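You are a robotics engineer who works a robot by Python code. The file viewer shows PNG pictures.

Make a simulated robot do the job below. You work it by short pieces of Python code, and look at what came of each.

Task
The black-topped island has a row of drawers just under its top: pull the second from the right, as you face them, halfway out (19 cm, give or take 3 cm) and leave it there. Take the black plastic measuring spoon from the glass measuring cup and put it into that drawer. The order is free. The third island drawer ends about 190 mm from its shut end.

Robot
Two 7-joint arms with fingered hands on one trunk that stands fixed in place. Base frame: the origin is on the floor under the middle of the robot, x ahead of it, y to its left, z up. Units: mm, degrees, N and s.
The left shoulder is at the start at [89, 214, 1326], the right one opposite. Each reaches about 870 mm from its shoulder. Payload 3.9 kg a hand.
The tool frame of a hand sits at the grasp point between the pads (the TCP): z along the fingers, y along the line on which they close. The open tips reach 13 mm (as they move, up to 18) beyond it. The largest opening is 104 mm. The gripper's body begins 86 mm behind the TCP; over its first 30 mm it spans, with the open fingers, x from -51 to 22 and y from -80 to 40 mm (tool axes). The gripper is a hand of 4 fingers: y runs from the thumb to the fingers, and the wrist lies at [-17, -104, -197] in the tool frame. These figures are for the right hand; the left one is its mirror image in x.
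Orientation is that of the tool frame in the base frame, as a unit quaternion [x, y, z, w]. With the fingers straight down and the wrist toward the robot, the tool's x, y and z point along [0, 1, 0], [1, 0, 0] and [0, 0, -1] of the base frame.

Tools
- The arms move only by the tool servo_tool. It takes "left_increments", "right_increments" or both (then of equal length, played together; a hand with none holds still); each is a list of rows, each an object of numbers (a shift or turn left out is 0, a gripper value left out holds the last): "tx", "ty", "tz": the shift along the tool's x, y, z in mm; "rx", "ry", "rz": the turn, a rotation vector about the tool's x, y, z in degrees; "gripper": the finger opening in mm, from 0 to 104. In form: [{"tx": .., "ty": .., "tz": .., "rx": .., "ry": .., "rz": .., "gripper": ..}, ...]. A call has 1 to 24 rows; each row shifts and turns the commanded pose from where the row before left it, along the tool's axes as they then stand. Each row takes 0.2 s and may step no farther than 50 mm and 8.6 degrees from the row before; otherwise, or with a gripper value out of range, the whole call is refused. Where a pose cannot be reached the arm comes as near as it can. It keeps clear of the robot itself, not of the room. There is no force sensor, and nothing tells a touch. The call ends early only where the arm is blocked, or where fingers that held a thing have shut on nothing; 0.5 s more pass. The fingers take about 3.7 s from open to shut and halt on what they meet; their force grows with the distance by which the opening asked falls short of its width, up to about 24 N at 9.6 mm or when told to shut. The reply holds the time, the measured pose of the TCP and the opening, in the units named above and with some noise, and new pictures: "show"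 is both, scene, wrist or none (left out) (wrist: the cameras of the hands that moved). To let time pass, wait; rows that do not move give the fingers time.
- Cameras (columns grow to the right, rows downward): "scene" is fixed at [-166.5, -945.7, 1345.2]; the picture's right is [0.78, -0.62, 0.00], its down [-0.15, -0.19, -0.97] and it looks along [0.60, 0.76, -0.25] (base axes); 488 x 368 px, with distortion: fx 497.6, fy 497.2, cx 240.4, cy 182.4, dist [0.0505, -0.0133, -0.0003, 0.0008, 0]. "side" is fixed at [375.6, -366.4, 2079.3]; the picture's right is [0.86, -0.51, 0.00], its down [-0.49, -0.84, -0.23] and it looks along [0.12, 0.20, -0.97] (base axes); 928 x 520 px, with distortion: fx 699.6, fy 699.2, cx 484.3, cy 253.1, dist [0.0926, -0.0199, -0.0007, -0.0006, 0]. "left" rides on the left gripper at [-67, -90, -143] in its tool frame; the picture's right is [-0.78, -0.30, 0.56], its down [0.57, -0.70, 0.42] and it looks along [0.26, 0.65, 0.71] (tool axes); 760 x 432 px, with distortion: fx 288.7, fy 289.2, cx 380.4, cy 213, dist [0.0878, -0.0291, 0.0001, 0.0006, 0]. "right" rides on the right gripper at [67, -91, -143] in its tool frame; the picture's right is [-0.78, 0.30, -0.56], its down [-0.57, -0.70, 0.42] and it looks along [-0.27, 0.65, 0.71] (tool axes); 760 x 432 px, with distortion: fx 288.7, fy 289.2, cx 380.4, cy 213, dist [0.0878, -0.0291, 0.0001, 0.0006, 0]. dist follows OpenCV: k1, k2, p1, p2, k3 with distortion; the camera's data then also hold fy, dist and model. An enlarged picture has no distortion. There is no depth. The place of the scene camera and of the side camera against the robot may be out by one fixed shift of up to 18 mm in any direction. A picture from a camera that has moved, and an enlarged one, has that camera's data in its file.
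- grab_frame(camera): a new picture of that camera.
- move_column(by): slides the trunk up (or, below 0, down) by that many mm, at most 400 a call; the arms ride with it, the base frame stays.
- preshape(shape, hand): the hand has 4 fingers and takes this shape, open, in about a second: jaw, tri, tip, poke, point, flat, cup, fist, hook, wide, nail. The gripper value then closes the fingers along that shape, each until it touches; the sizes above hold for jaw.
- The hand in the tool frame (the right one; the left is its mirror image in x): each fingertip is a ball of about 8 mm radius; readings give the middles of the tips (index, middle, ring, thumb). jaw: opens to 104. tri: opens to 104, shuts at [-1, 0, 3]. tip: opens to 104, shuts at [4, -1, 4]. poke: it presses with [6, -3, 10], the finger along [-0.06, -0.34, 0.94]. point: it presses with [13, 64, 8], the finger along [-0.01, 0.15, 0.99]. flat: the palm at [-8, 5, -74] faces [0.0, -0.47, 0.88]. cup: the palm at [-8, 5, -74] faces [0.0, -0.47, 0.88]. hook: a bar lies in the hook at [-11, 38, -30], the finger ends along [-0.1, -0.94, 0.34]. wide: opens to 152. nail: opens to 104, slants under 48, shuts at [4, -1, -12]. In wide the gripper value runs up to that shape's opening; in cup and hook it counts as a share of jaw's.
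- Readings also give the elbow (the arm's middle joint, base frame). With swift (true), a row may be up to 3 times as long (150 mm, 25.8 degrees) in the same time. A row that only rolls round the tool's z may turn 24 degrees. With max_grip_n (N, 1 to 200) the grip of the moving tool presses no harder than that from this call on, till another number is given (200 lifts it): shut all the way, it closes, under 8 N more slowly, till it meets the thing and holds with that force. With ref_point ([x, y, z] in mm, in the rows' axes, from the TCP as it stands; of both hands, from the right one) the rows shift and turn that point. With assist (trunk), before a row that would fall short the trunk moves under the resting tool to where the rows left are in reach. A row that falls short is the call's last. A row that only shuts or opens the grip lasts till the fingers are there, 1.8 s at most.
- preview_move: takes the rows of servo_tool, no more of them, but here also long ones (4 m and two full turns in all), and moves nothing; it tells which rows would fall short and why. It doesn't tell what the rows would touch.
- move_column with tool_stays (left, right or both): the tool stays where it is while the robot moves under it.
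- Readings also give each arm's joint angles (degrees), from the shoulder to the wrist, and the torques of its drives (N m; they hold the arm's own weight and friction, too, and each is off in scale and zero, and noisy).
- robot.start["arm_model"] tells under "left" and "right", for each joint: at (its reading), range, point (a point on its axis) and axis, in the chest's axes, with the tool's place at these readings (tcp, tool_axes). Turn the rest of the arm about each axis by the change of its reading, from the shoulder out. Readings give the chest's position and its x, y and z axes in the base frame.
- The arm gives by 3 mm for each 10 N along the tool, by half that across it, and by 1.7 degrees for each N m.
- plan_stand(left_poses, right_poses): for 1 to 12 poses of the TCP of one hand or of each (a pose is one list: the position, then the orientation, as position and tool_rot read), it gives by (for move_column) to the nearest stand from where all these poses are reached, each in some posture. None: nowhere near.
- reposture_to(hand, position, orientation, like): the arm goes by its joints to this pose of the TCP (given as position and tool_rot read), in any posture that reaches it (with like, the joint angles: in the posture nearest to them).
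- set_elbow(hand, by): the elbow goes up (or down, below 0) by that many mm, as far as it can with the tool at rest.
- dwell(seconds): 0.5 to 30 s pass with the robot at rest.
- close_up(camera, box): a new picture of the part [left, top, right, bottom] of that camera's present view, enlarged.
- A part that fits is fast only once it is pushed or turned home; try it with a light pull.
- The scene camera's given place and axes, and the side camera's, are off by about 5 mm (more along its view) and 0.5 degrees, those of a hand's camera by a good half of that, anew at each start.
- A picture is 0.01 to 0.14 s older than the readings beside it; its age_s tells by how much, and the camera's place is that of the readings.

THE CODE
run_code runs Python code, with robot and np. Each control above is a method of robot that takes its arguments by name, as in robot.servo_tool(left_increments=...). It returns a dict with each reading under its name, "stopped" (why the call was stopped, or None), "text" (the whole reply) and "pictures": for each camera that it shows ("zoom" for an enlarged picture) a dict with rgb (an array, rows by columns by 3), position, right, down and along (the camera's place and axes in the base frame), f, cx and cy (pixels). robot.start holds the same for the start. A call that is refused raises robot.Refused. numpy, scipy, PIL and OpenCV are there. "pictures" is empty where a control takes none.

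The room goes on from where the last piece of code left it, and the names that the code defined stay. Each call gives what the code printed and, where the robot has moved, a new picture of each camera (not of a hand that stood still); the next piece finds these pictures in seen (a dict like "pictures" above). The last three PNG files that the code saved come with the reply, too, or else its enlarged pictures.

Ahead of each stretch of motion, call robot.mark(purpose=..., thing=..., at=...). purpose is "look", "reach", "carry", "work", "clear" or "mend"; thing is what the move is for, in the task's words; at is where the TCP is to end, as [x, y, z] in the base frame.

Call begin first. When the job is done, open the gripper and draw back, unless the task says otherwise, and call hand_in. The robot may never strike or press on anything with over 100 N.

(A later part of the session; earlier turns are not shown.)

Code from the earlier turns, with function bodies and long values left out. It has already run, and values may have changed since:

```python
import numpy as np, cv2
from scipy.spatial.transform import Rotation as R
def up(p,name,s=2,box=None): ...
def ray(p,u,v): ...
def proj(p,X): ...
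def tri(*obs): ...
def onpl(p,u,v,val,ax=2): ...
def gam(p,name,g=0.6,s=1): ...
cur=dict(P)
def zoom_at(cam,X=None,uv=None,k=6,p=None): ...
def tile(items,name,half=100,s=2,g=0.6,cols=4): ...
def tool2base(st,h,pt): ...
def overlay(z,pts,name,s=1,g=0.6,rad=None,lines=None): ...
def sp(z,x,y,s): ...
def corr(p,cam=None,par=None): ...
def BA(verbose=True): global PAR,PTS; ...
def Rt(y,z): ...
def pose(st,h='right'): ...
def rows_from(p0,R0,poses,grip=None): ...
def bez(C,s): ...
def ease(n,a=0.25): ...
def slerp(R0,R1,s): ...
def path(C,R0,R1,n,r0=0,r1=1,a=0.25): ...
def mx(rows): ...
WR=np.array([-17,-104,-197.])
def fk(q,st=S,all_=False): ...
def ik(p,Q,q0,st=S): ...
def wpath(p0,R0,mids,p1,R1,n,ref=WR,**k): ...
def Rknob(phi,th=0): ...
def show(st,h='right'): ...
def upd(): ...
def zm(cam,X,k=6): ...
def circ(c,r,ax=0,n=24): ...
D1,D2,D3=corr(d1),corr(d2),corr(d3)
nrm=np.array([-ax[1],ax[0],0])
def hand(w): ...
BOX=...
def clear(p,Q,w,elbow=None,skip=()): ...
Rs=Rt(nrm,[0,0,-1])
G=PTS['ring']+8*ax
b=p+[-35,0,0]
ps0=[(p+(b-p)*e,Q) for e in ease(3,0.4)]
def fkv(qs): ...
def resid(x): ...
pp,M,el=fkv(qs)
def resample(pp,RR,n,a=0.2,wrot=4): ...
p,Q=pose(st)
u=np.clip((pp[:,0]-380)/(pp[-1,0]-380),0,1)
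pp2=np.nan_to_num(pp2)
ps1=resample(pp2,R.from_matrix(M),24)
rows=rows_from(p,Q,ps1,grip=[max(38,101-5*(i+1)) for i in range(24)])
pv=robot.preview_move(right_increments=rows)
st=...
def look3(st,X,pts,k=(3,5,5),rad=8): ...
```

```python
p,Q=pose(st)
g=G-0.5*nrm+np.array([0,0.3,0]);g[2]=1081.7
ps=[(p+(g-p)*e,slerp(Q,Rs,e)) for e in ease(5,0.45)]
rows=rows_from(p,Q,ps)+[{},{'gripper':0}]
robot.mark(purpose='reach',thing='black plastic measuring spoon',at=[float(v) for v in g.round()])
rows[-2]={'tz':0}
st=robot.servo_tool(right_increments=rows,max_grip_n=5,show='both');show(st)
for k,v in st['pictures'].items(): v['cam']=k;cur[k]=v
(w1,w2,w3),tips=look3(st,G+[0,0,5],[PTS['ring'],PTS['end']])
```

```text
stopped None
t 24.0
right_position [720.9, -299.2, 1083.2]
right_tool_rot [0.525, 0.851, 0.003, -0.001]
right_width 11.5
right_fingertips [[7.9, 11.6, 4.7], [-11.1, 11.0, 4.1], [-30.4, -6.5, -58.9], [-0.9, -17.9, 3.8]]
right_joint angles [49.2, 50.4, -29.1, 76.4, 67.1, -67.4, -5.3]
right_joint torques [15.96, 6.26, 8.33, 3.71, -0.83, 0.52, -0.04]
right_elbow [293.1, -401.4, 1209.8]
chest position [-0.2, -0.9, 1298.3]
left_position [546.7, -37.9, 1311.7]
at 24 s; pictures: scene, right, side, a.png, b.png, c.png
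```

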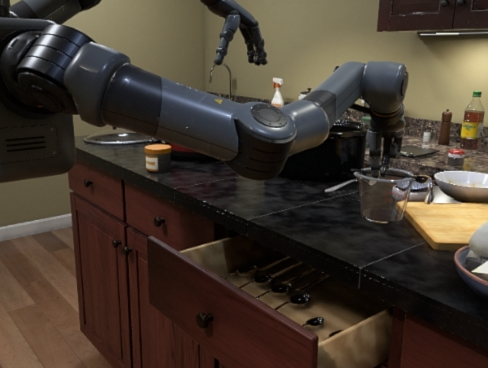

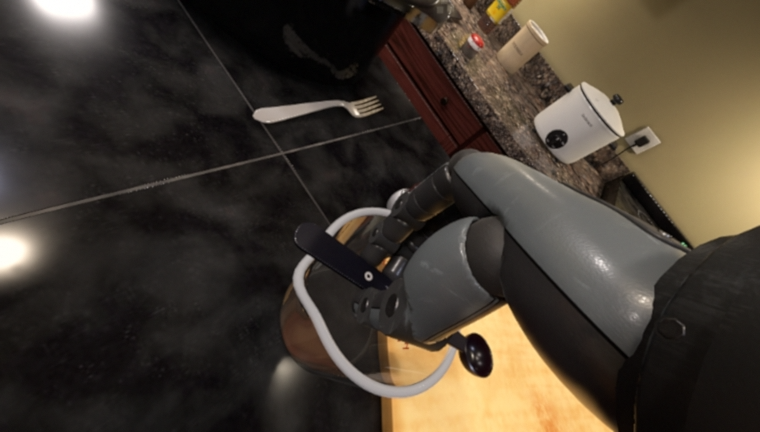

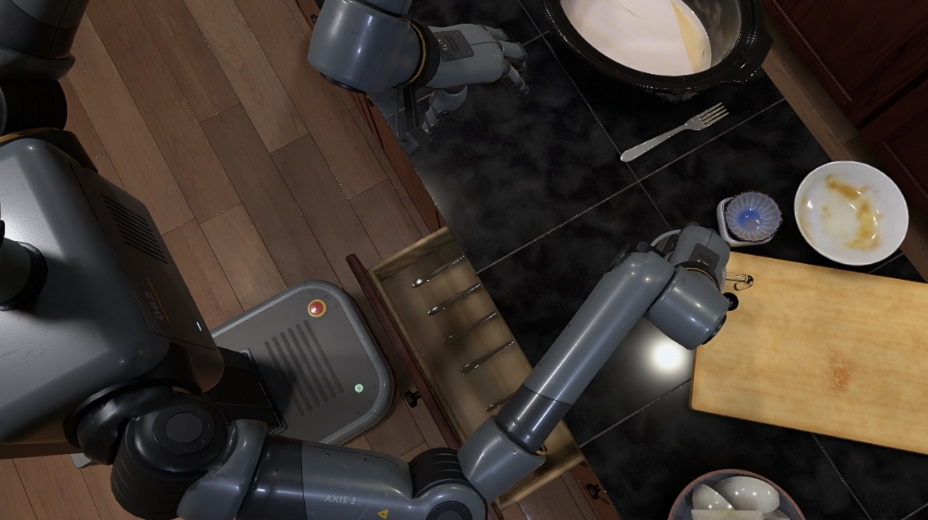

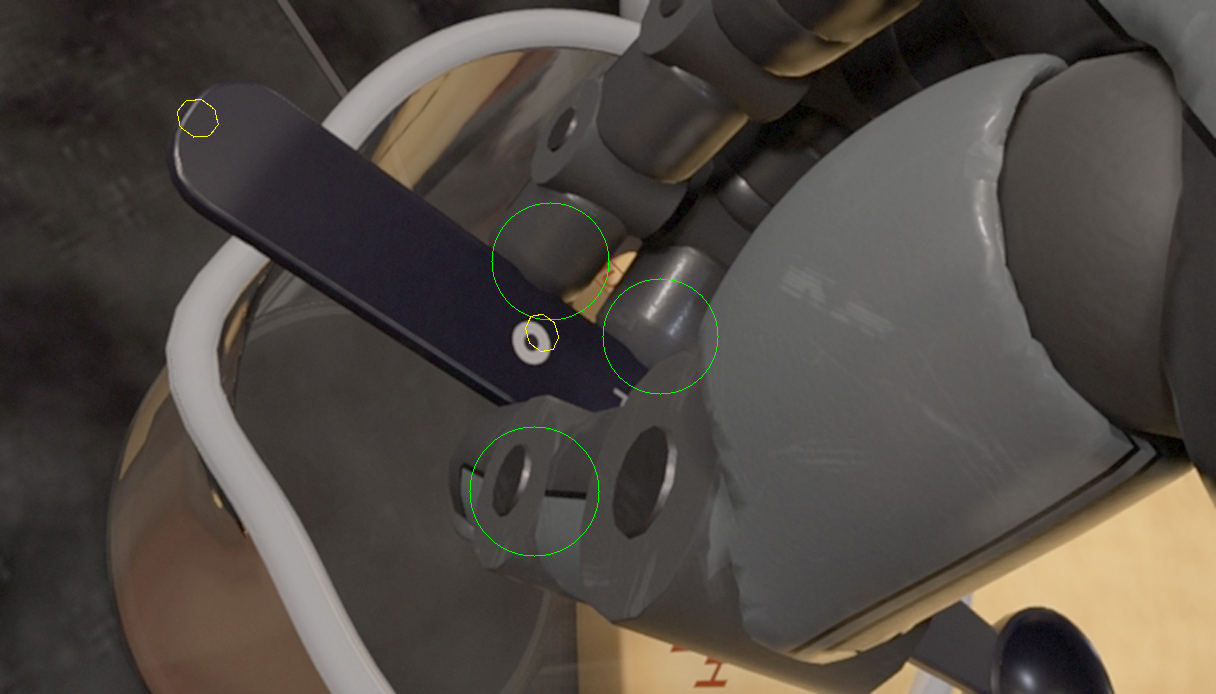

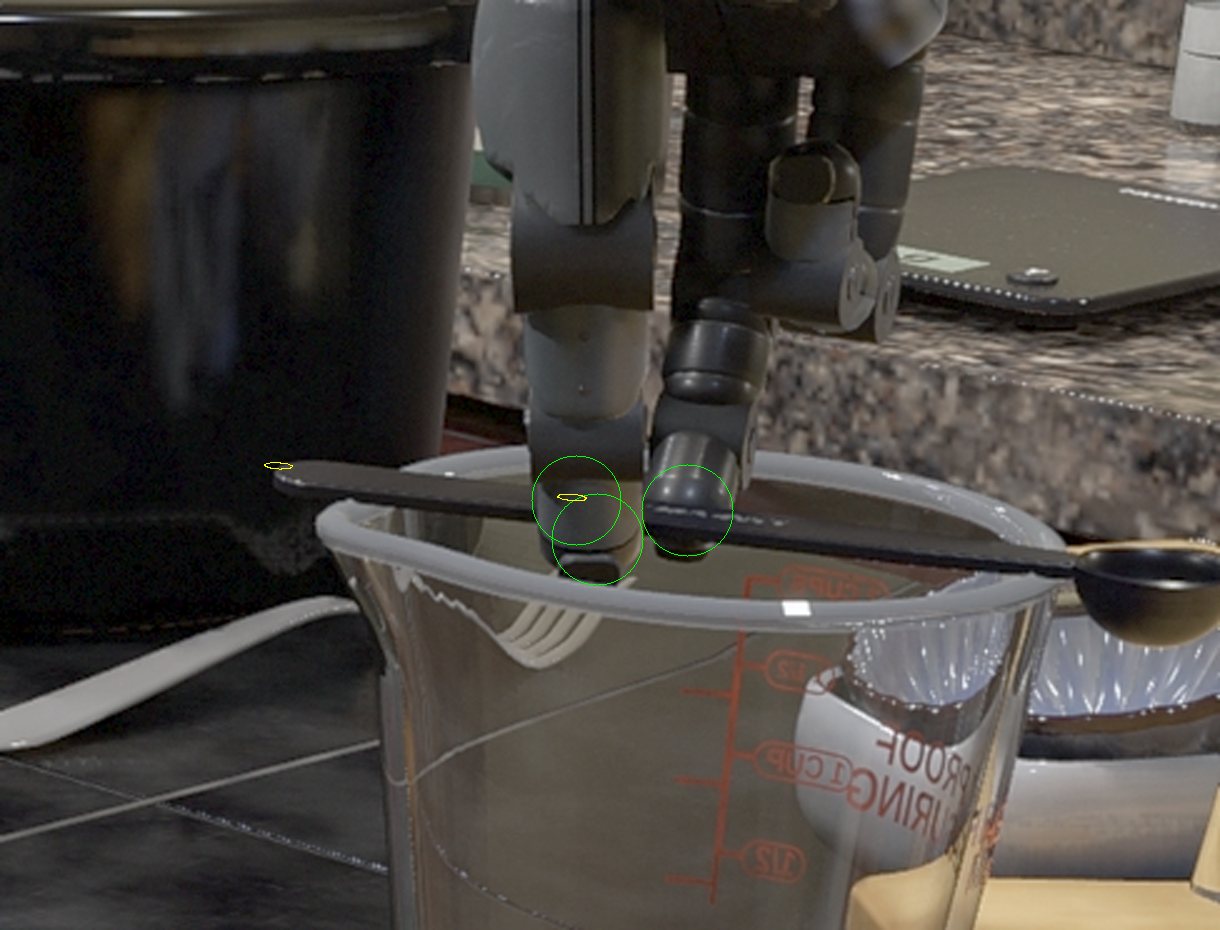

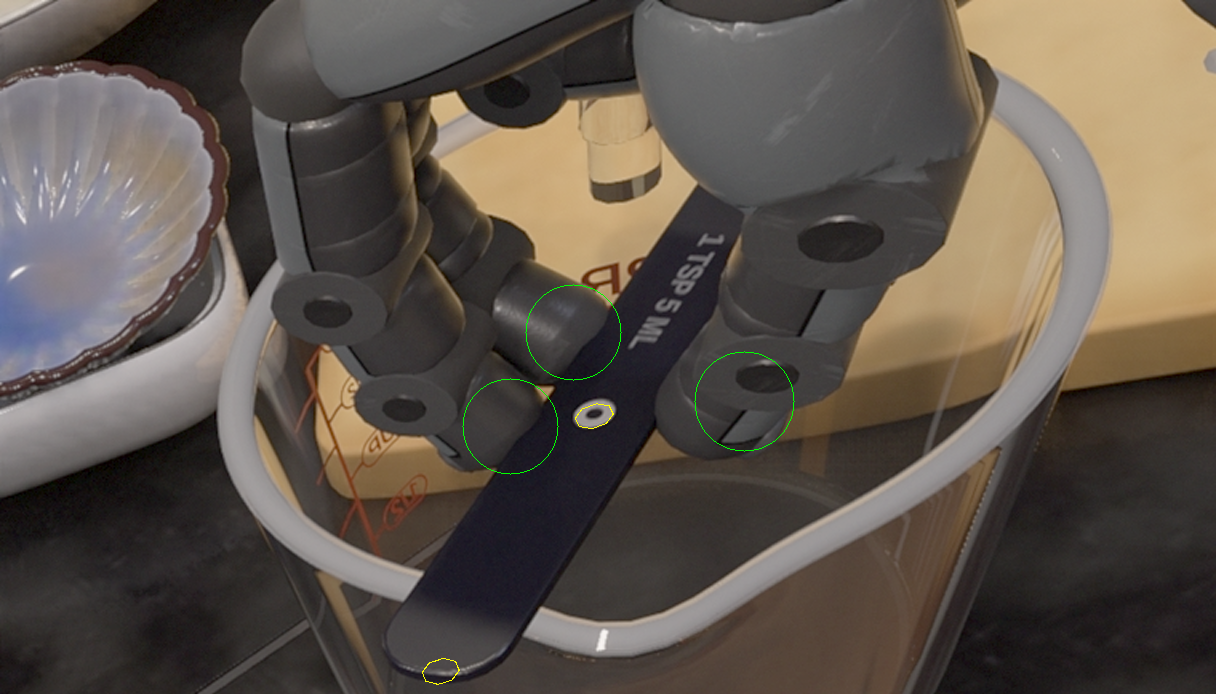

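```python
p,Q=pose(st);st_grasp=st;rc_grasp=cur['right'];w1g=w1
ringW=tri(sp(corr(w1),531,342,1.6),sp(corr(w3),595+13,413,1.6));print(ringW,Q.inv().apply(ringW[0]-p))
SPN=np.array([(x,-2,2.5,9.5) for x in (49,30,10,-20,-50)]+[(-89,-2,1.5,14.5)])
def hand(w):
    s=[]
    for x in (10,-12): s+=[(x,w/2+8,3.6,9),(x,w/2+15,-15,12)]
    for x in (10,-12,-35): s+=[(x*1.1,w*.3+28,-40,13),(x*1.1,28,-85,14),(x*1.05,-5,-105,15),(x,-35,-122,17)]
    s+=[(0,-w/2-8,3,9),(0,-w/2-16,-22,13),(0,-w*.3-28,-56,17),(0,-35,-100,20),(-17,-62,-141,36),(-17,-83,-169,40),(-17,-104,-197,48),(70,-99,-151,19)]
    return np.vstack([np.array(s,float),SPN])
BOX['cab']=([520,-1000,905],[1100,1000,942]);BOX['cup']=([660,-372,981],[795,-252,1079])
def Ryaw(psi,tilt=0):
    return R.from_euler('y',-tilt,degrees=True)*Rt([np.cos(np.radians(psi)),np.sin(np.radians(psi)),0],[0,0,-1])
print(Ryaw(90,3).apply([0,0,-160]))
A=np.array([386,-296,985.]);RA=Ryaw(36,0)
psA=path([p,p+[0,0,60],p+[0,0,75],[560,-298,1150],[386,-296,1140],A],Q,RA,22,r0=0.15,a=0.33)
Fz=806+13+6
from scipy.interpolate import PchipInterpolator as PI
zz=np.linspace(985,Fz,60)
fx=PI([-985,-940,-895,-850,-Fz],[386,389,402,408,409]);fp=PI([-985,-940,-895,-850,-Fz],[36,40,62,85,90]);ft=PI([-985,-940,-870,-Fz],[0,0.5,3,3])
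psB=resample(np.c_[fx(-zz),np.full(60,-296),zz],R.concatenate([Ryaw(fp(-z),ft(-z)) for z in zz]),16,a=0.25,wrot=3)
rows=rows_from(p,Q,psA);print(mx(rows),robot.preview_move(right_increments=rows)['text'])
print(mx(rows_from(A,RA,psB)),robot.preview_move(right_increments=rows_from(p,Q,psA[::3]+psB))['text'])
q=np.array(st['right_joint angles'])
for a_,QQ in psA+psB:
    q,e=ik(a_,QQ,q);el=fk(q,all_=True)[2][3]
    print(a_.round(),q.round(),round(e,1),clear(a_,QQ,16,el))
```

```text
(array([ 713.8, -293.1, 1084.8]), [0.4, 0.4]) [ 8.64474574 -3.60208394 -1.57269272]
[-8.37375300e+00  6.16297582e-32  1.59780726e+02]
(np.float64(27.1), np.float64(0.7)) every row is in reach
right fingertips at the last pose, as now bent (base frame): [[393.0, -282.0, 979.0], [403.0, -298.0, 980.0], [399.0, -323.0, 1043.0], [373.0, -306.0, 981.0]]
(np.float64(17.0), np.float64(5.3)) every row is in reach
right fingertips at the last pose, as now bent (base frame): [[403.0, -283.0, 819.0], [422.0, -284.0, 820.0], [438.0, -302.0, 884.0], [411.0, -313.0, 821.0]]
[ 721. -299. 1089.] [ 49.  51. -29.  77.  67. -68.  -5.] 0.0 [('cup', (-3, 29)), ('top', (91, 29))]
[ 721. -299. 1099.] [ 50.  51. -29.  77.  68. -69.  -5.] 0.0 [('cup', (4, 29)), ('top', (101, 29))]
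[ 719. -299. 1112.] [ 51.  52. -28.  78.  68. -70.  -4.] 0.0 [('cup', (17, 29)), ('top', (114, 29))]
[ 710. -299. 1127.] [ 50.  53. -27.  81.  69. -72.  -3.] 0.0 [('cup', (31, 29)), ('top', (129, 29))]
[ 693. -299. 1137.] [ 48.  56. -26.  87.  70. -73.  -0.] 0.0 [('cup', (42, 29)), ('top', (139, 29))]
[ 669. -299. 1142.] [ 44.  59. -23.  93.  71. -74.   2.] 0.0 [('cup', (47, 29)), ('top', (144, 29))]
[ 641. -299. 1144.] [ 39.  63. -20. 100.  72. -74.   4.] 0.0 [('cup', (48, 29)), ('top', (146, 29))]
[ 614. -298. 1143.] [ 33.  66. -17. 107.  74. -74.   6.] 0.0 [('cup', (48, 29)), ('top', (145, 29))]
[ 587. -298. 1141.] [ 27.  69. -13. 113.  75. -73.   7.] 0.0 [('cup', (53, 29)), ('top', (143, 29))]
[ 561. -298. 1137.] [ 21.  71.  -8. 118.  76. -72.   8.] 0.0 [('cup', (65, 29)), ('top', (139, 29))]
[ 534. -298. 1131.] [ 13.  72.  -2. 124.  77. -71.   8.] 0.0 [('cup', (82, 29)), ('top', (134, 29))]
[ 508. -297. 1124.] [  5.  72.   4. 128.  77. -71.   8.] 0.0 [('cup', (101, 29)), ('top', (126, 29))]
[ 482. -297. 1115.] [ -2.  71.   9. 133.  76. -71.   7.] 0.0 [('top', (117, 29)), ('cup', (122, 29))]
[ 458. -297. 1103.] [-10.  68.  14. 137.  75. -71.   6.] 0.0 [('top', (105, 29)), ('cup', (142, 29))]
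[ 435. -297. 1088.] [-16.  66.  17. 140.  73. -70.   4.] 0.0 [('top', (90, 29)), ('cab', (134, 29))]
[ 416. -296. 1069.] [-22.  63.  18. 143.  71. -69.   1.] 0.0 [('top', (73, 29)), ('cab', (123, 29))]
[ 402. -296. 1049.] [-37.  77.  23. 144.  74. -51.   4.] 0.1 [('top', (58, 29)), ('front', (110, 24))]
[ 393. -296. 1030.] [-44.  81.  23. 144.  71. -44.   4.] 0.0 [('top', (45, 29)), ('front', (89, 24))]
[ 389. -296. 1014.] [-43.  81.  19. 144.  68. -42.   4.] 0.0 [('top', (36, 29)), ('front', (72, 24))]
[ 387. -296. 1001.] [-43.  81.  16. 143.  66. -41.   4.] 0.0 [('top', (31, 29)), ('front', (59, 24))]
[ 386. -296.  991.] [-42.  81.  13. 142.  65. -40.   4.] 0.0 [('top', (28, 29)), ('front', (50, 24))]
[ 386. -296.  985.] [-41.  81.  11. 142.  64. -39.   4.] 0.0 [('top', (27, 29)), ('front', (45, 24))]
[ 386. -296.  980.] [-40.  80.  10. 141.  63. -39.   4.] 0.0 [('top', (27, 29)), ('front', (41, 24))]
[ 386. -296.  970.] [-39.  80.   7. 140.  62. -38.   3.] 0.0 [('top', (26, 29)), ('front', (34, 24))]
[ 387. -296.  957.] [-36.  81.   3. 138.  61. -36.   1.] 0.0 [('top', (24, 29)), ('front', (25, 24))]
[ 389. -296.  940.] [-33.  81.  -2. 136.  62. -34.  -2.] 0.0 [('top', (19, 29)), ('front', (21, 24))]
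[ 392. -296.  927.] [-29.  81.  -7. 134.  67. -33. -10.] 0.0 [('top', (16, 29)), ('front', (21, 24))]
[ 395. -296.  917.] [-24.  81. -10. 131.  73. -33. -19.] 0.0 [('top', (15, 29)), ('inner', (16, 24))]
[ 398. -296.  908.] [-20.  80. -12. 129.  80. -35. -29.] 0.0 [('inner', (12, 24)), ('top', (18, 12))]
[ 401. -296.  899.] [-17.  79. -14. 126.  85. -38. -39.] 0.0 [('inner', (11, 24)), ('top', (16, 12))]
[ 403. -296.  890.] [-14.  77. -16. 123.  88. -42. -47.] 0.0 [('inner', (11, 24)), ('top', (17, 12))]
[ 404. -296.  881.] [-11.  75. -18. 120.  91. -45. -54.] 0.0 [('inner', (11, 24)), ('top', (19, 13))]
[ 406. -296.  871.] [ -8.  73. -20. 117.  93. -49. -61.] 0.0 [('inner', (11, 24)), ('top', (19, 13))]
[ 407. -296.  862.] [ -5.  71. -22. 114.  94. -53. -67.] 0.0 [('inner', (12, 24)), ('top', (19, 13))]
[ 408. -296.  850.] [ -2.  69. -24. 111.  95. -56. -72.] 0.0 [('inner', (12, 24)), ('top', (21, 13))]
[ 409. -296.  838.] [ -0.  67. -26. 109.  95. -58. -76.] 0.0 [('inner', (13, 24)), ('top', (24, 14))]
[ 409. -296.  830.] [  1.  66. -27. 107.  95. -59. -78.] 0.0 [('inner', (13, 24)), ('front', (21, 23))]
[ 409. -296.  825.] [  1.  65. -27. 106.  94. -59. -79.] 0.0 [('inner', (13, 24)), ('front', (16, 23))]
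at 24 s; pictures: scene, side
```

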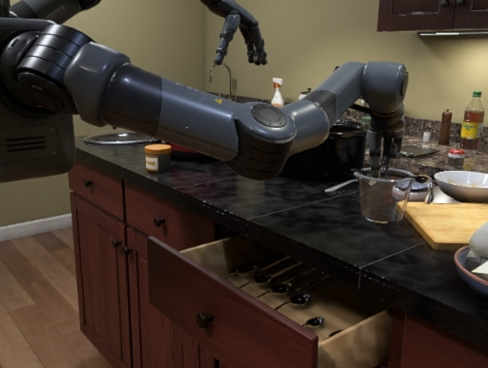

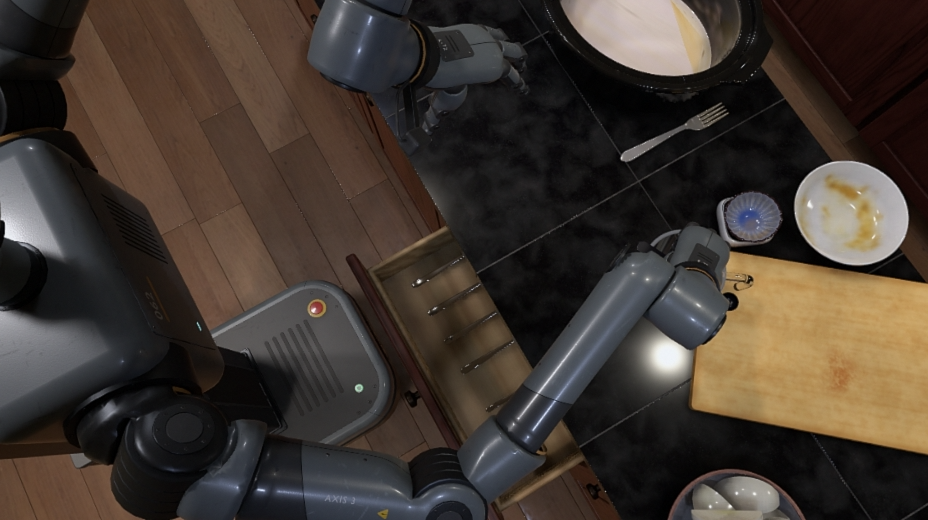

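```python
A=np.array([387,-342,985.]);RA=Ryaw(38,0)
psA=path([p,p+[0,0,65],p+[0,0,75],[560,-322,1140],[387,-342,1130],A],Q,RA,22,r0=0.15,a=0.33)
rows=rows_from(p,Q,psA);pv=robot.preview_move(right_increments=rows);print(mx(rows),pv['text'])
q=np.array(st['right_joint angles']);j4=[]
for a_,QQ in psA:
    q,e=ik(a_,QQ,q);j4.append(q[3])
print(max(j4),[clear(a_,QQ,16)[0][1][0] for a_,QQ in psA])
if 'every row' in pv['text']:
    robot.mark(purpose='carry',thing='black plastic measuring spoon',at=[409,-296,822])
    st=robot.servo_tool(right_increments=rows,show='both');show(st)
```

```text
(np.float64(26.9), np.float64(0.8)) every row is in reach
right fingertips at the last pose, as now bent (base frame): [[393.0, -327.0, 980.0], [404.0, -343.0, 980.0], [401.0, -369.0, 1043.0], [374.0, -352.0, 981.0]]
138.99657491354856 [-3, 4, 17, 32, 42, 47, 48, 47, 51, 63, 79, 98, 112, 101, 87, 70, 55, 42, 33, 27, 25, 24]
stopped None
t 28.9
right_position [387.8, -341.2, 983.8]
right_tool_rot [0.439, 0.898, 0.001, 0.002]
right_width 11.3
right_fingertips [[7.9, 11.6, 4.7], [-11.1, 11.0, 4.1], [-30.1, -5.3, -62.5], [-0.9, -17.9, 3.8]]
right_joint angles [-32.9, 56.9, 16.6, 136.6, 70.8, -61.0, -18.8]
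right_joint torques [2.0, 4.98, 7.17, 3.83, -0.81, 0.61, -0.04]
right_elbow [-33.5, -464.6, 1167.8]
chest position [-0.2, -1.0, 1297.5]
left_position [546.7, -38.0, 1311.7]
at 29 s; pictures: scene, right, side
```

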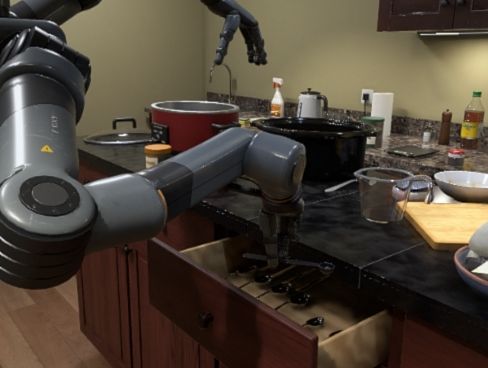

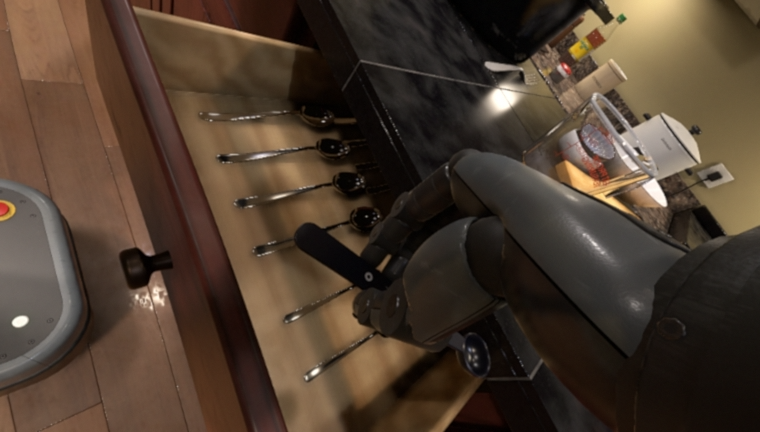

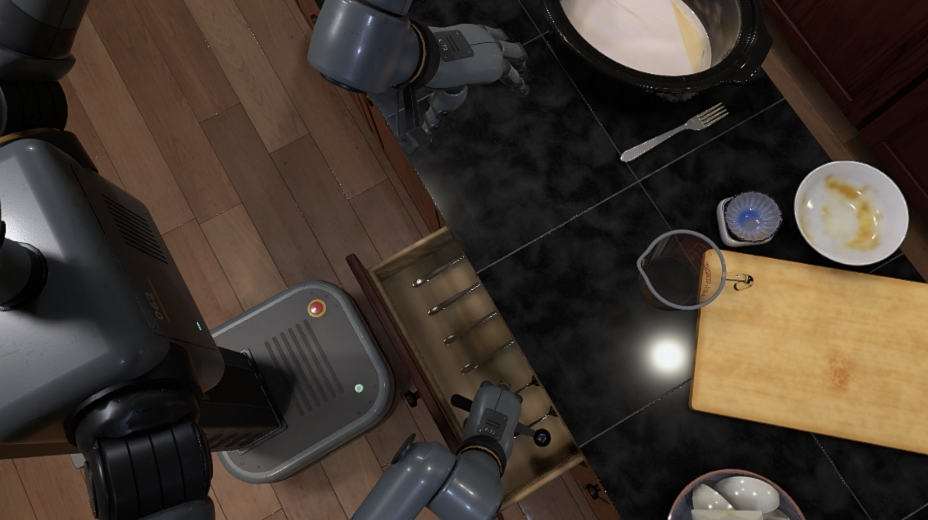

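```python
upd();p,Q=pose(st)
v1=robot.close_up(camera='right',box=[100,70,560,400])['pictures']['zoom'];v1['cam']='right'
Lf=[([337,-42,806],[520,-42,806]),([337,-468,806],[520,-468,806]),([337,-42,806],[337,-468,806])]
overlay(corr(v1),[],'a.png',s=2.2,lines=Lf)
v2=robot.close_up(camera='scene',box=[230,200,350,290])['pictures']['zoom'];v2['cam']='scene';gam(v2,'b.png',s=3,g=0.5)
v3=robot.close_up(camera='side',box=[340,370,600,520])['pictures']['zoom'];v3['cam']='side'
overlay(corr(v3),[tool2base(st,'right',WR),tool2base(st,'right',[70,-99,-151])],'c.png',s=1.7)
```

```text
at 29 s; pictures: a.png, b.png, c.png
```

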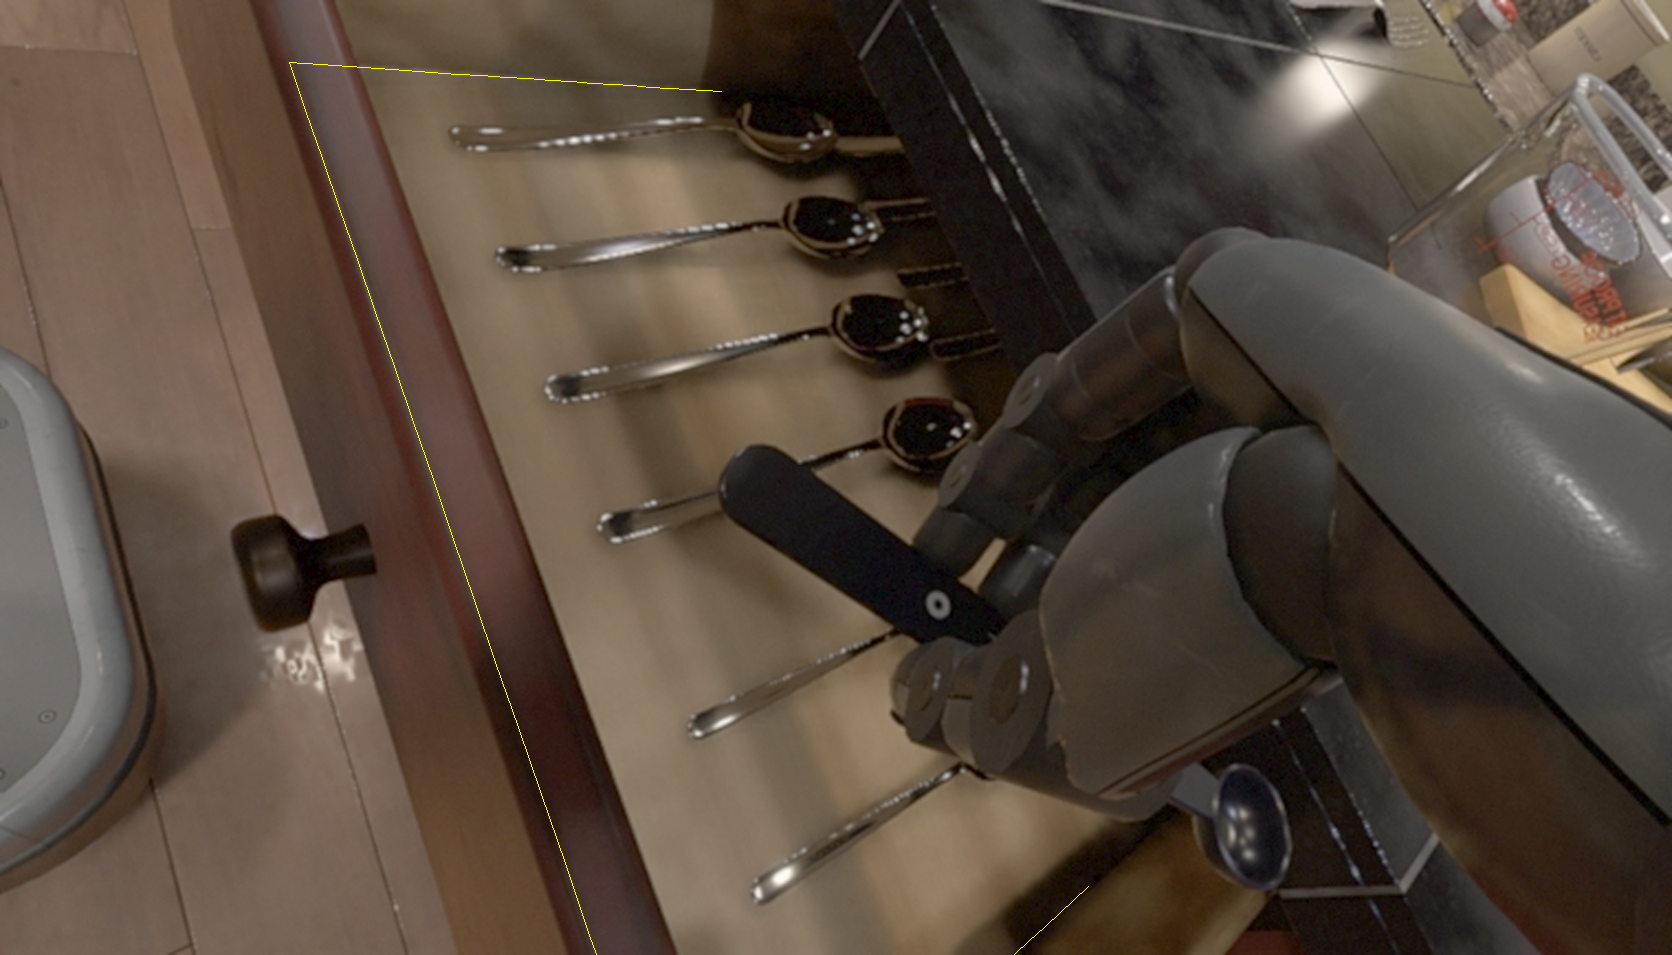

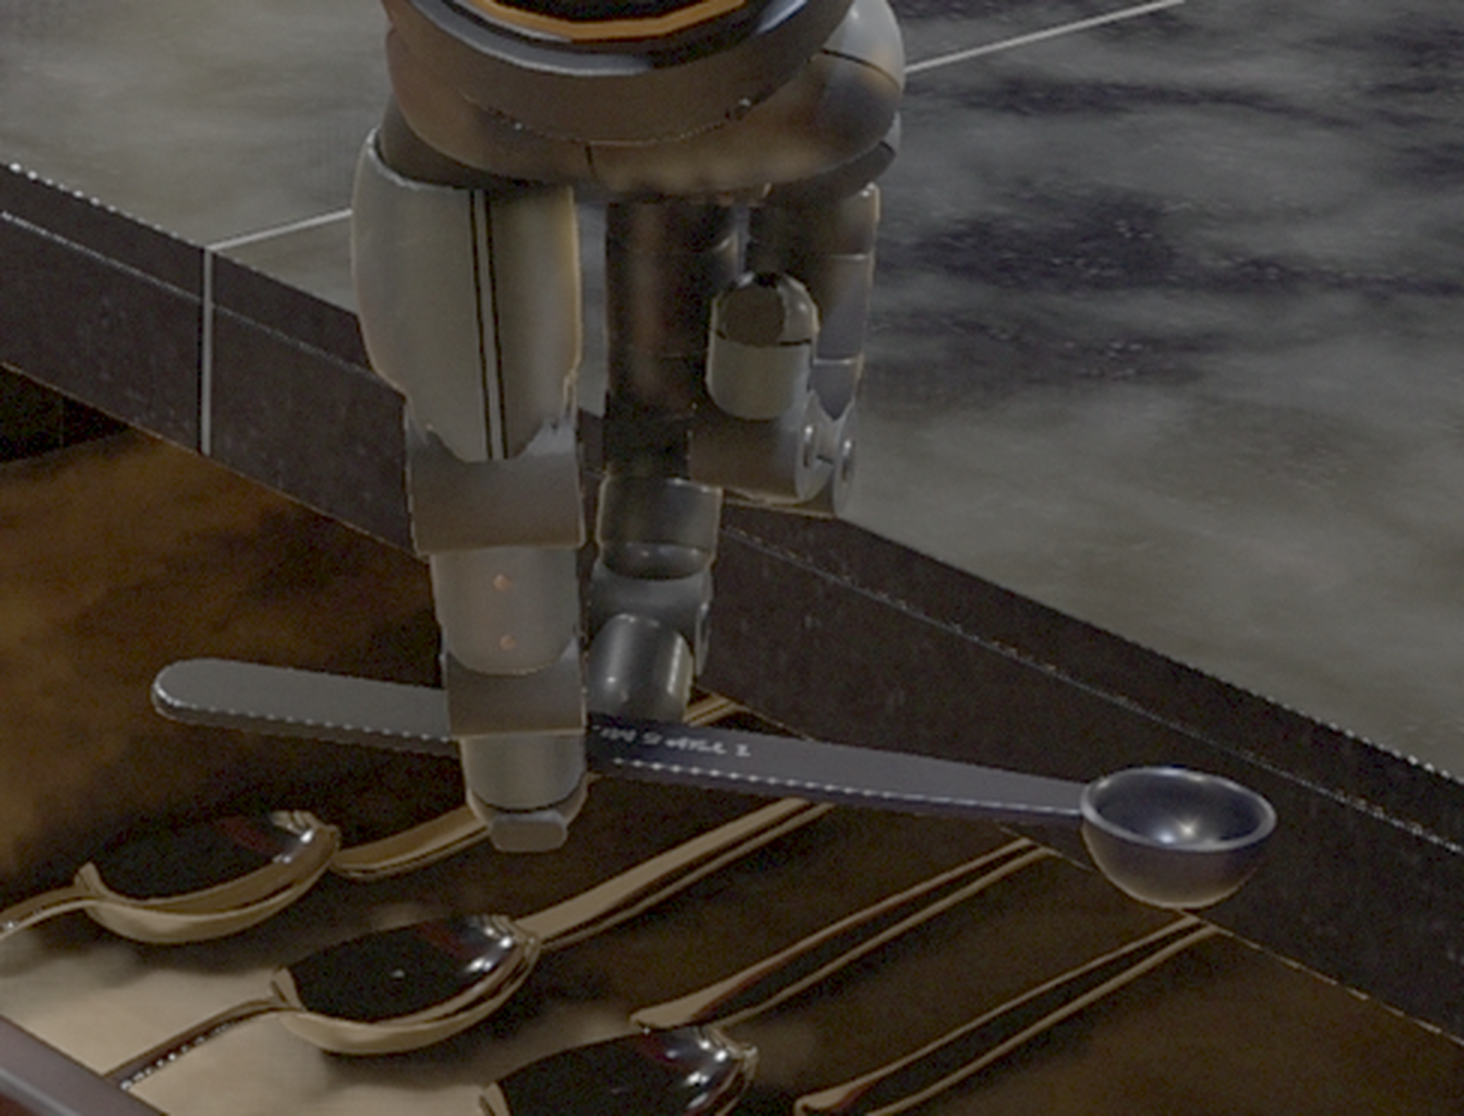

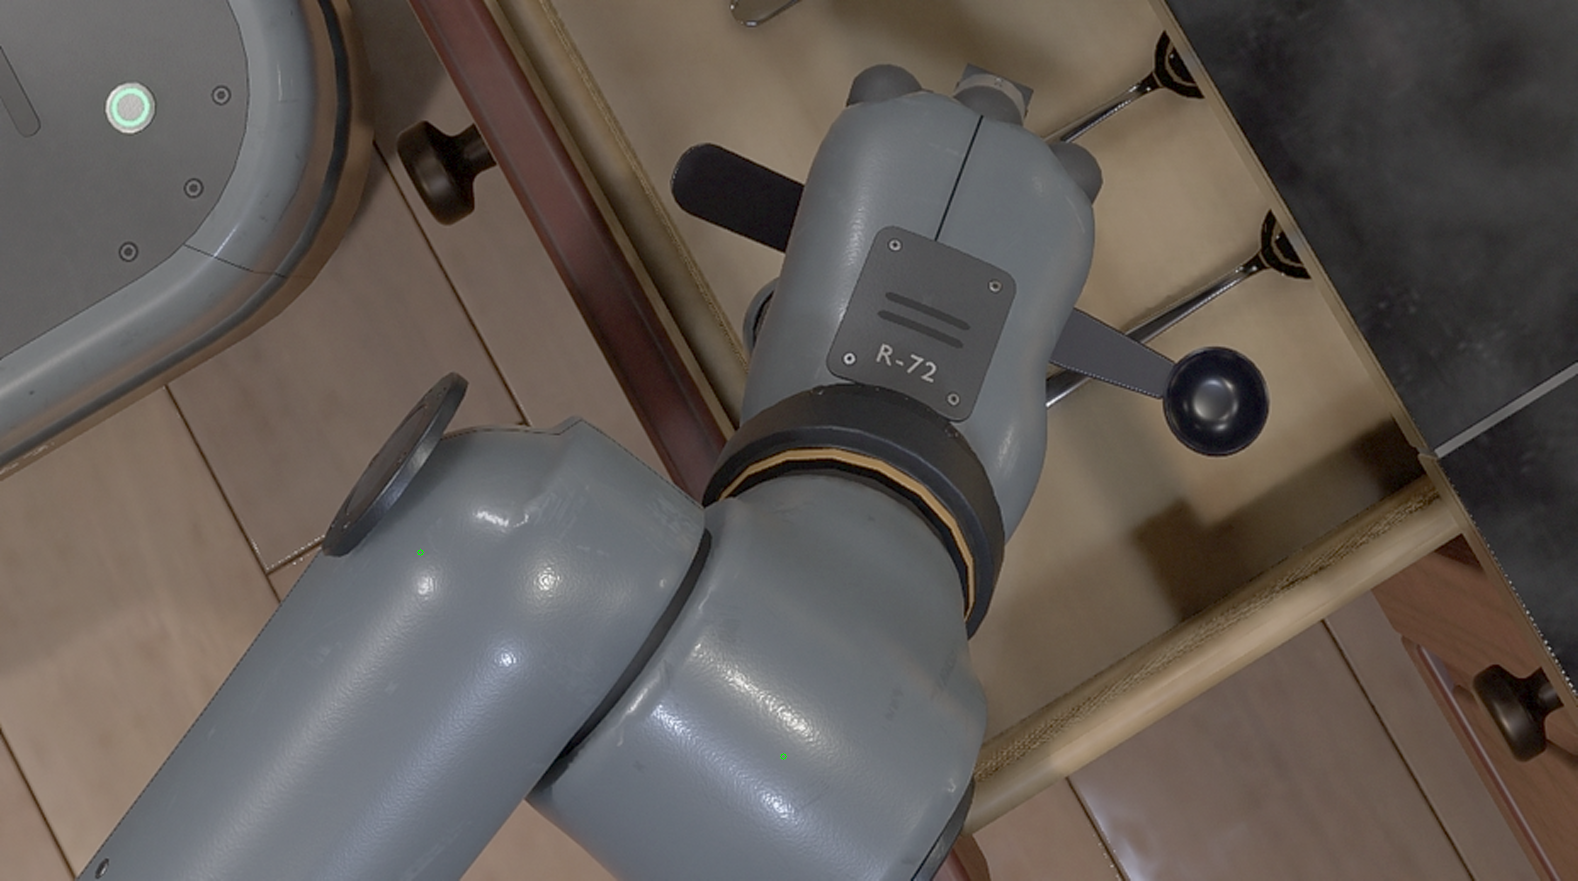

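```python
V1,V2,V3=corr(v1),corr(v2),corr(v3)
bw=tri(sp(V1,1252,826,2.2),sp(V2,1178,809,3),sp(V3,1216,401,1.7));en=tri(sp(V1,730,461,2.2),sp(V2,156,683,3),sp(V3,675,167,1.7))
print('bowl',bw,Q.inv().apply(bw[0]-p).round(1));print('end',en,Q.inv().apply(en[0]-p).round(1))
for a_,b_ in [((714,254),(450,138)),((767,350),(496,258)),((823,445),(545,391)),((879,545),(598,530)),((962,675),(689,733)),((1022,778),(755,897))]:
    print(tri(sp(D1,*a_,2),sp(V1,*b_,2.2)))
print('s4 neck',tri(sp(D3,193,410,3),sp(V1,882,442,2.2)))
print('floor line',onpl(*sp(V1,560,76,2.2),-42,1),onpl(*sp(V1,1070,908,2.2),-468,1))
print('knob',tri(sp(V1,272,573,2.2),sp(V3,436,172,1.7)))
Fz=806+13+3
zz=np.linspace(p[2],Fz,60);kz=[-p[2],-940,-895,-850,-Fz]
fx=PI(kz,[p[0],390,403,409,410]);fy=PI(kz,[p[1],-330,-310,-296,-294.5]);fp=PI(kz,[38,42,62,86,90]);ft=PI(kz,[0,0.5,2,2.5,2.5])
psB=resample(np.c_[fx(-zz),fy(-zz),zz],R.concatenate([Ryaw(fp(-z),ft(-z)) for z in zz]),17,a=0.28,wrot=3)
rows=rows_from(p,Q,psB);pv=robot.preview_move(right_increments=rows);print(mx(rows),pv['text'])
q=np.array(st['right_joint angles'])
for a_,QQ in psB:
    q,e=ik(a_,QQ,q);el=fk(q,all_=True)[2][3]
    print(a_.round(),q.round(),round(e,1),clear(a_,QQ,16,el))
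```

```text
bowl (array([ 438.3, -414.4,  980.6]), [0.5, 0.4, 0.2]) [-88.8  -5.1   3.4]
end (array([ 349.6, -295.8,  982.7]), [0.2, 0.2, 0.0]) [59.3 -2.3  0.9]
(array([383.3, -74.6, 804.1]), [0.1, 0.1])
(array([ 382.5, -135.5,  806.9]), [0.0, 0.0])
(array([ 383.2, -194.4,  803.1]), [0.1, 0.1])
(array([ 382.6, -255.1,  805.4]), [0.5, 0.5])
(array([ 386.9, -335.8,  805. ]), [0.4, 0.4])
(array([ 387.4, -395.8,  806.3]), [0.1, 0.1])
s4 neck (array([ 506. , -256.4,  824.1]), [0.3, 0.3])
floor line [437.2 -42.  809. ] [ 503.5 -468.   809.9]
knob (array([ 287. , -255.7,  855.9]), [0.5, 0.5])
(np.float64(15.3), np.float64(5.2)) every row is in reach
right fingertips at the last pose, as now bent (base frame): [[403.0, -283.0, 817.0], [422.0, -284.0, 818.0], [438.0, -300.0, 886.0], [410.0, -313.0, 819.0]]
[ 388. -340.  979.] [-33.  57.  16. 136.  70. -61. -19.] 0.0 [('top', (23, 29)), ('front', (40, 24))]
[ 388. -339.  971.] [-32.  56.  14. 136.  69. -60. -20.] 0.0 [('top', (22, 29)), ('front', (34, 24))]
[ 389. -336.  960.] [-32.  56.  12. 135.  69. -59. -21.] 0.0 [('top', (20, 29)), ('front', (27, 24))]
[ 390. -332.  945.] [-31.  56.   9. 133.  68. -58. -24.] 0.0 [('top', (17, 29)), ('front', (21, 24))]
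[ 392. -327.  931.] [-29.  56.   6. 131.  69. -57. -28.] 0.0 [('top', (14, 29)), ('front', (21, 24))]
[ 395. -322.  920.] [-27.  56.   4. 129.  71. -57. -33.] 0.0 [('top', (14, 29)), ('inner', (18, 24))]
[ 398. -317.  911.] [-24.  56.   2. 127.  74. -58. -38.] 0.0 [('inner', (13, 24)), ('top', (17, 29))]
[ 401. -313.  902.] [-22.  57.  -0. 124.  76. -59. -44.] 0.0 [('inner', (12, 24)), ('top', (16, 12))]
[ 403. -309.  893.] [-19.  57.  -2. 122.  79. -60. -49.] 0.0 [('inner', (12, 24)), ('top', (15, 12))]
[ 405. -306.  884.] [-16.  57.  -5. 119.  81. -62. -55.] 0.0 [('inner', (12, 24)), ('top', (17, 13))]
[ 406. -303.  876.] [-13.  57.  -7. 117.  83. -64. -60.] 0.0 [('inner', (12, 24)), ('top', (17, 13))]
[ 407. -300.  867.] [-11.  56.  -9. 114.  84. -66. -65.] 0.0 [('inner', (12, 24)), ('top', (17, 13))]
[ 408. -297.  857.] [ -8.  56. -12. 112.  85. -68. -70.] 0.0 [('inner', (13, 24)), ('top', (18, 13))]
[ 409. -296.  845.] [ -6.  55. -14. 109.  85. -69. -74.] 0.0 [('inner', (13, 24)), ('top', (21, 13))]
[ 410. -295.  835.] [ -5.  54. -15. 107.  85. -70. -77.] 0.0 [('inner', (14, 24)), ('top', (22, 14))]
[ 410. -295.  827.] [ -4.  54. -16. 106.  85. -70. -78.] 0.0 [('inner', (14, 24)), ('front', (19, 23))]
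[ 410. -294.  822.] [ -4.  53. -17. 105.  85. -70. -79.] 0.0 [('front', (14, 23)), ('inner', (14, 24))]
at 29 s; pictures: scene, side
```

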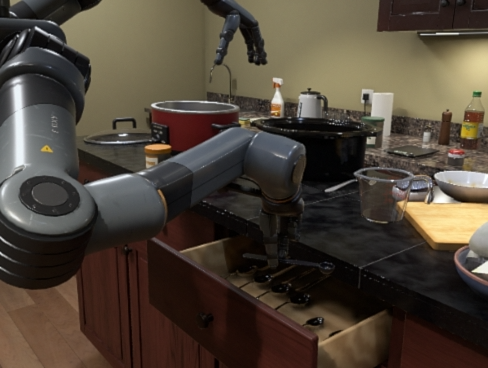

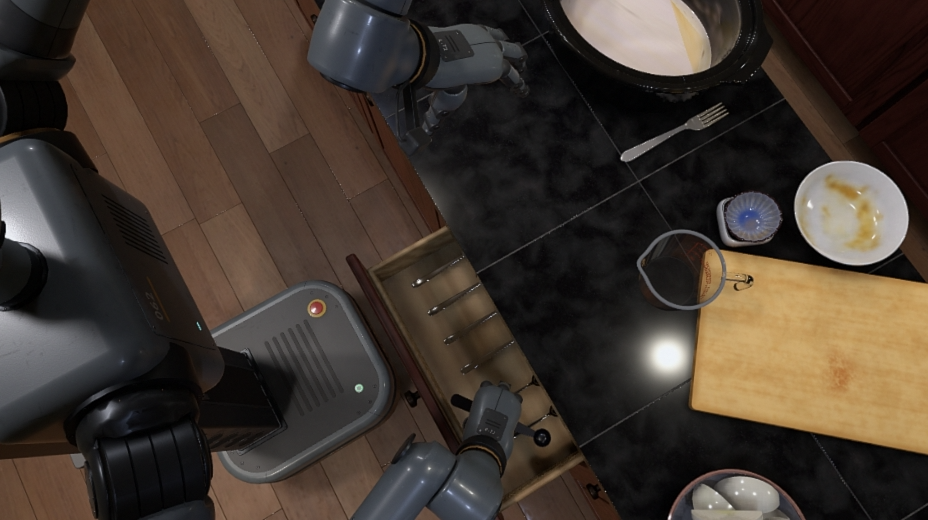

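```python
Fz=820.5
zz=np.linspace(p[2],Fz,60);kz=[-p[2],-940,-895,-850,-Fz]
fx=PI(kz,[p[0],389,403,409,410]);fy=PI(kz,[p[1],-330,-310,-295,-293]);fp=PI(kz,[38,41,62,86,90.5]);ft=PI(kz,[0,0.5,2,2.5,2.5])
psB=resample(np.c_[fx(-zz),fy(-zz),zz],R.concatenate([Ryaw(fp(-z),ft(-z)) for z in zz]),17,a=0.28,wrot=3)
rows=rows_from(p,Q,psB)
robot.mark(purpose='carry',thing='black plastic measuring spoon',at=[410,-293,820.5])
st=robot.servo_tool(right_increments=rows,show='both');show(st)
for k,v in st['pictures'].items(): v['cam']=k;cur[k]=v
u1=zm('right',[420,-296,815],2.2);gam(u1,'a.png',s=1.8,g=0.5)
u2=zm('scene',[460,-300,850],4);gam(u2,'b.png',s=2.5,g=0.5)
```

```text
stopped None
t 32.6
right_position [411.7, -294.2, 819.5]
right_tool_rot [-0.001, 1.0, 0.001, 0.02]
right_width 9.0
right_fingertips [[7.9, 11.6, 4.7], [-11.1, 11.1, 5.0], [-30.1, -5.3, -62.5], [-0.9, -17.9, 3.8]]
right_joint angles [-2.7, 54.6, -18.2, 104.5, 86.2, -68.7, -78.6]
right_joint torques [6.03, 6.5, 7.69, 5.04, -0.25, 0.09, -0.01]
right_elbow [84.0, -455.7, 1121.0]
chest position [-0.1, -0.9, 1297.5]
left_position [546.8, -38.0, 1311.7]
at 33 s; pictures: scene, right, side, a.png, b.png
```

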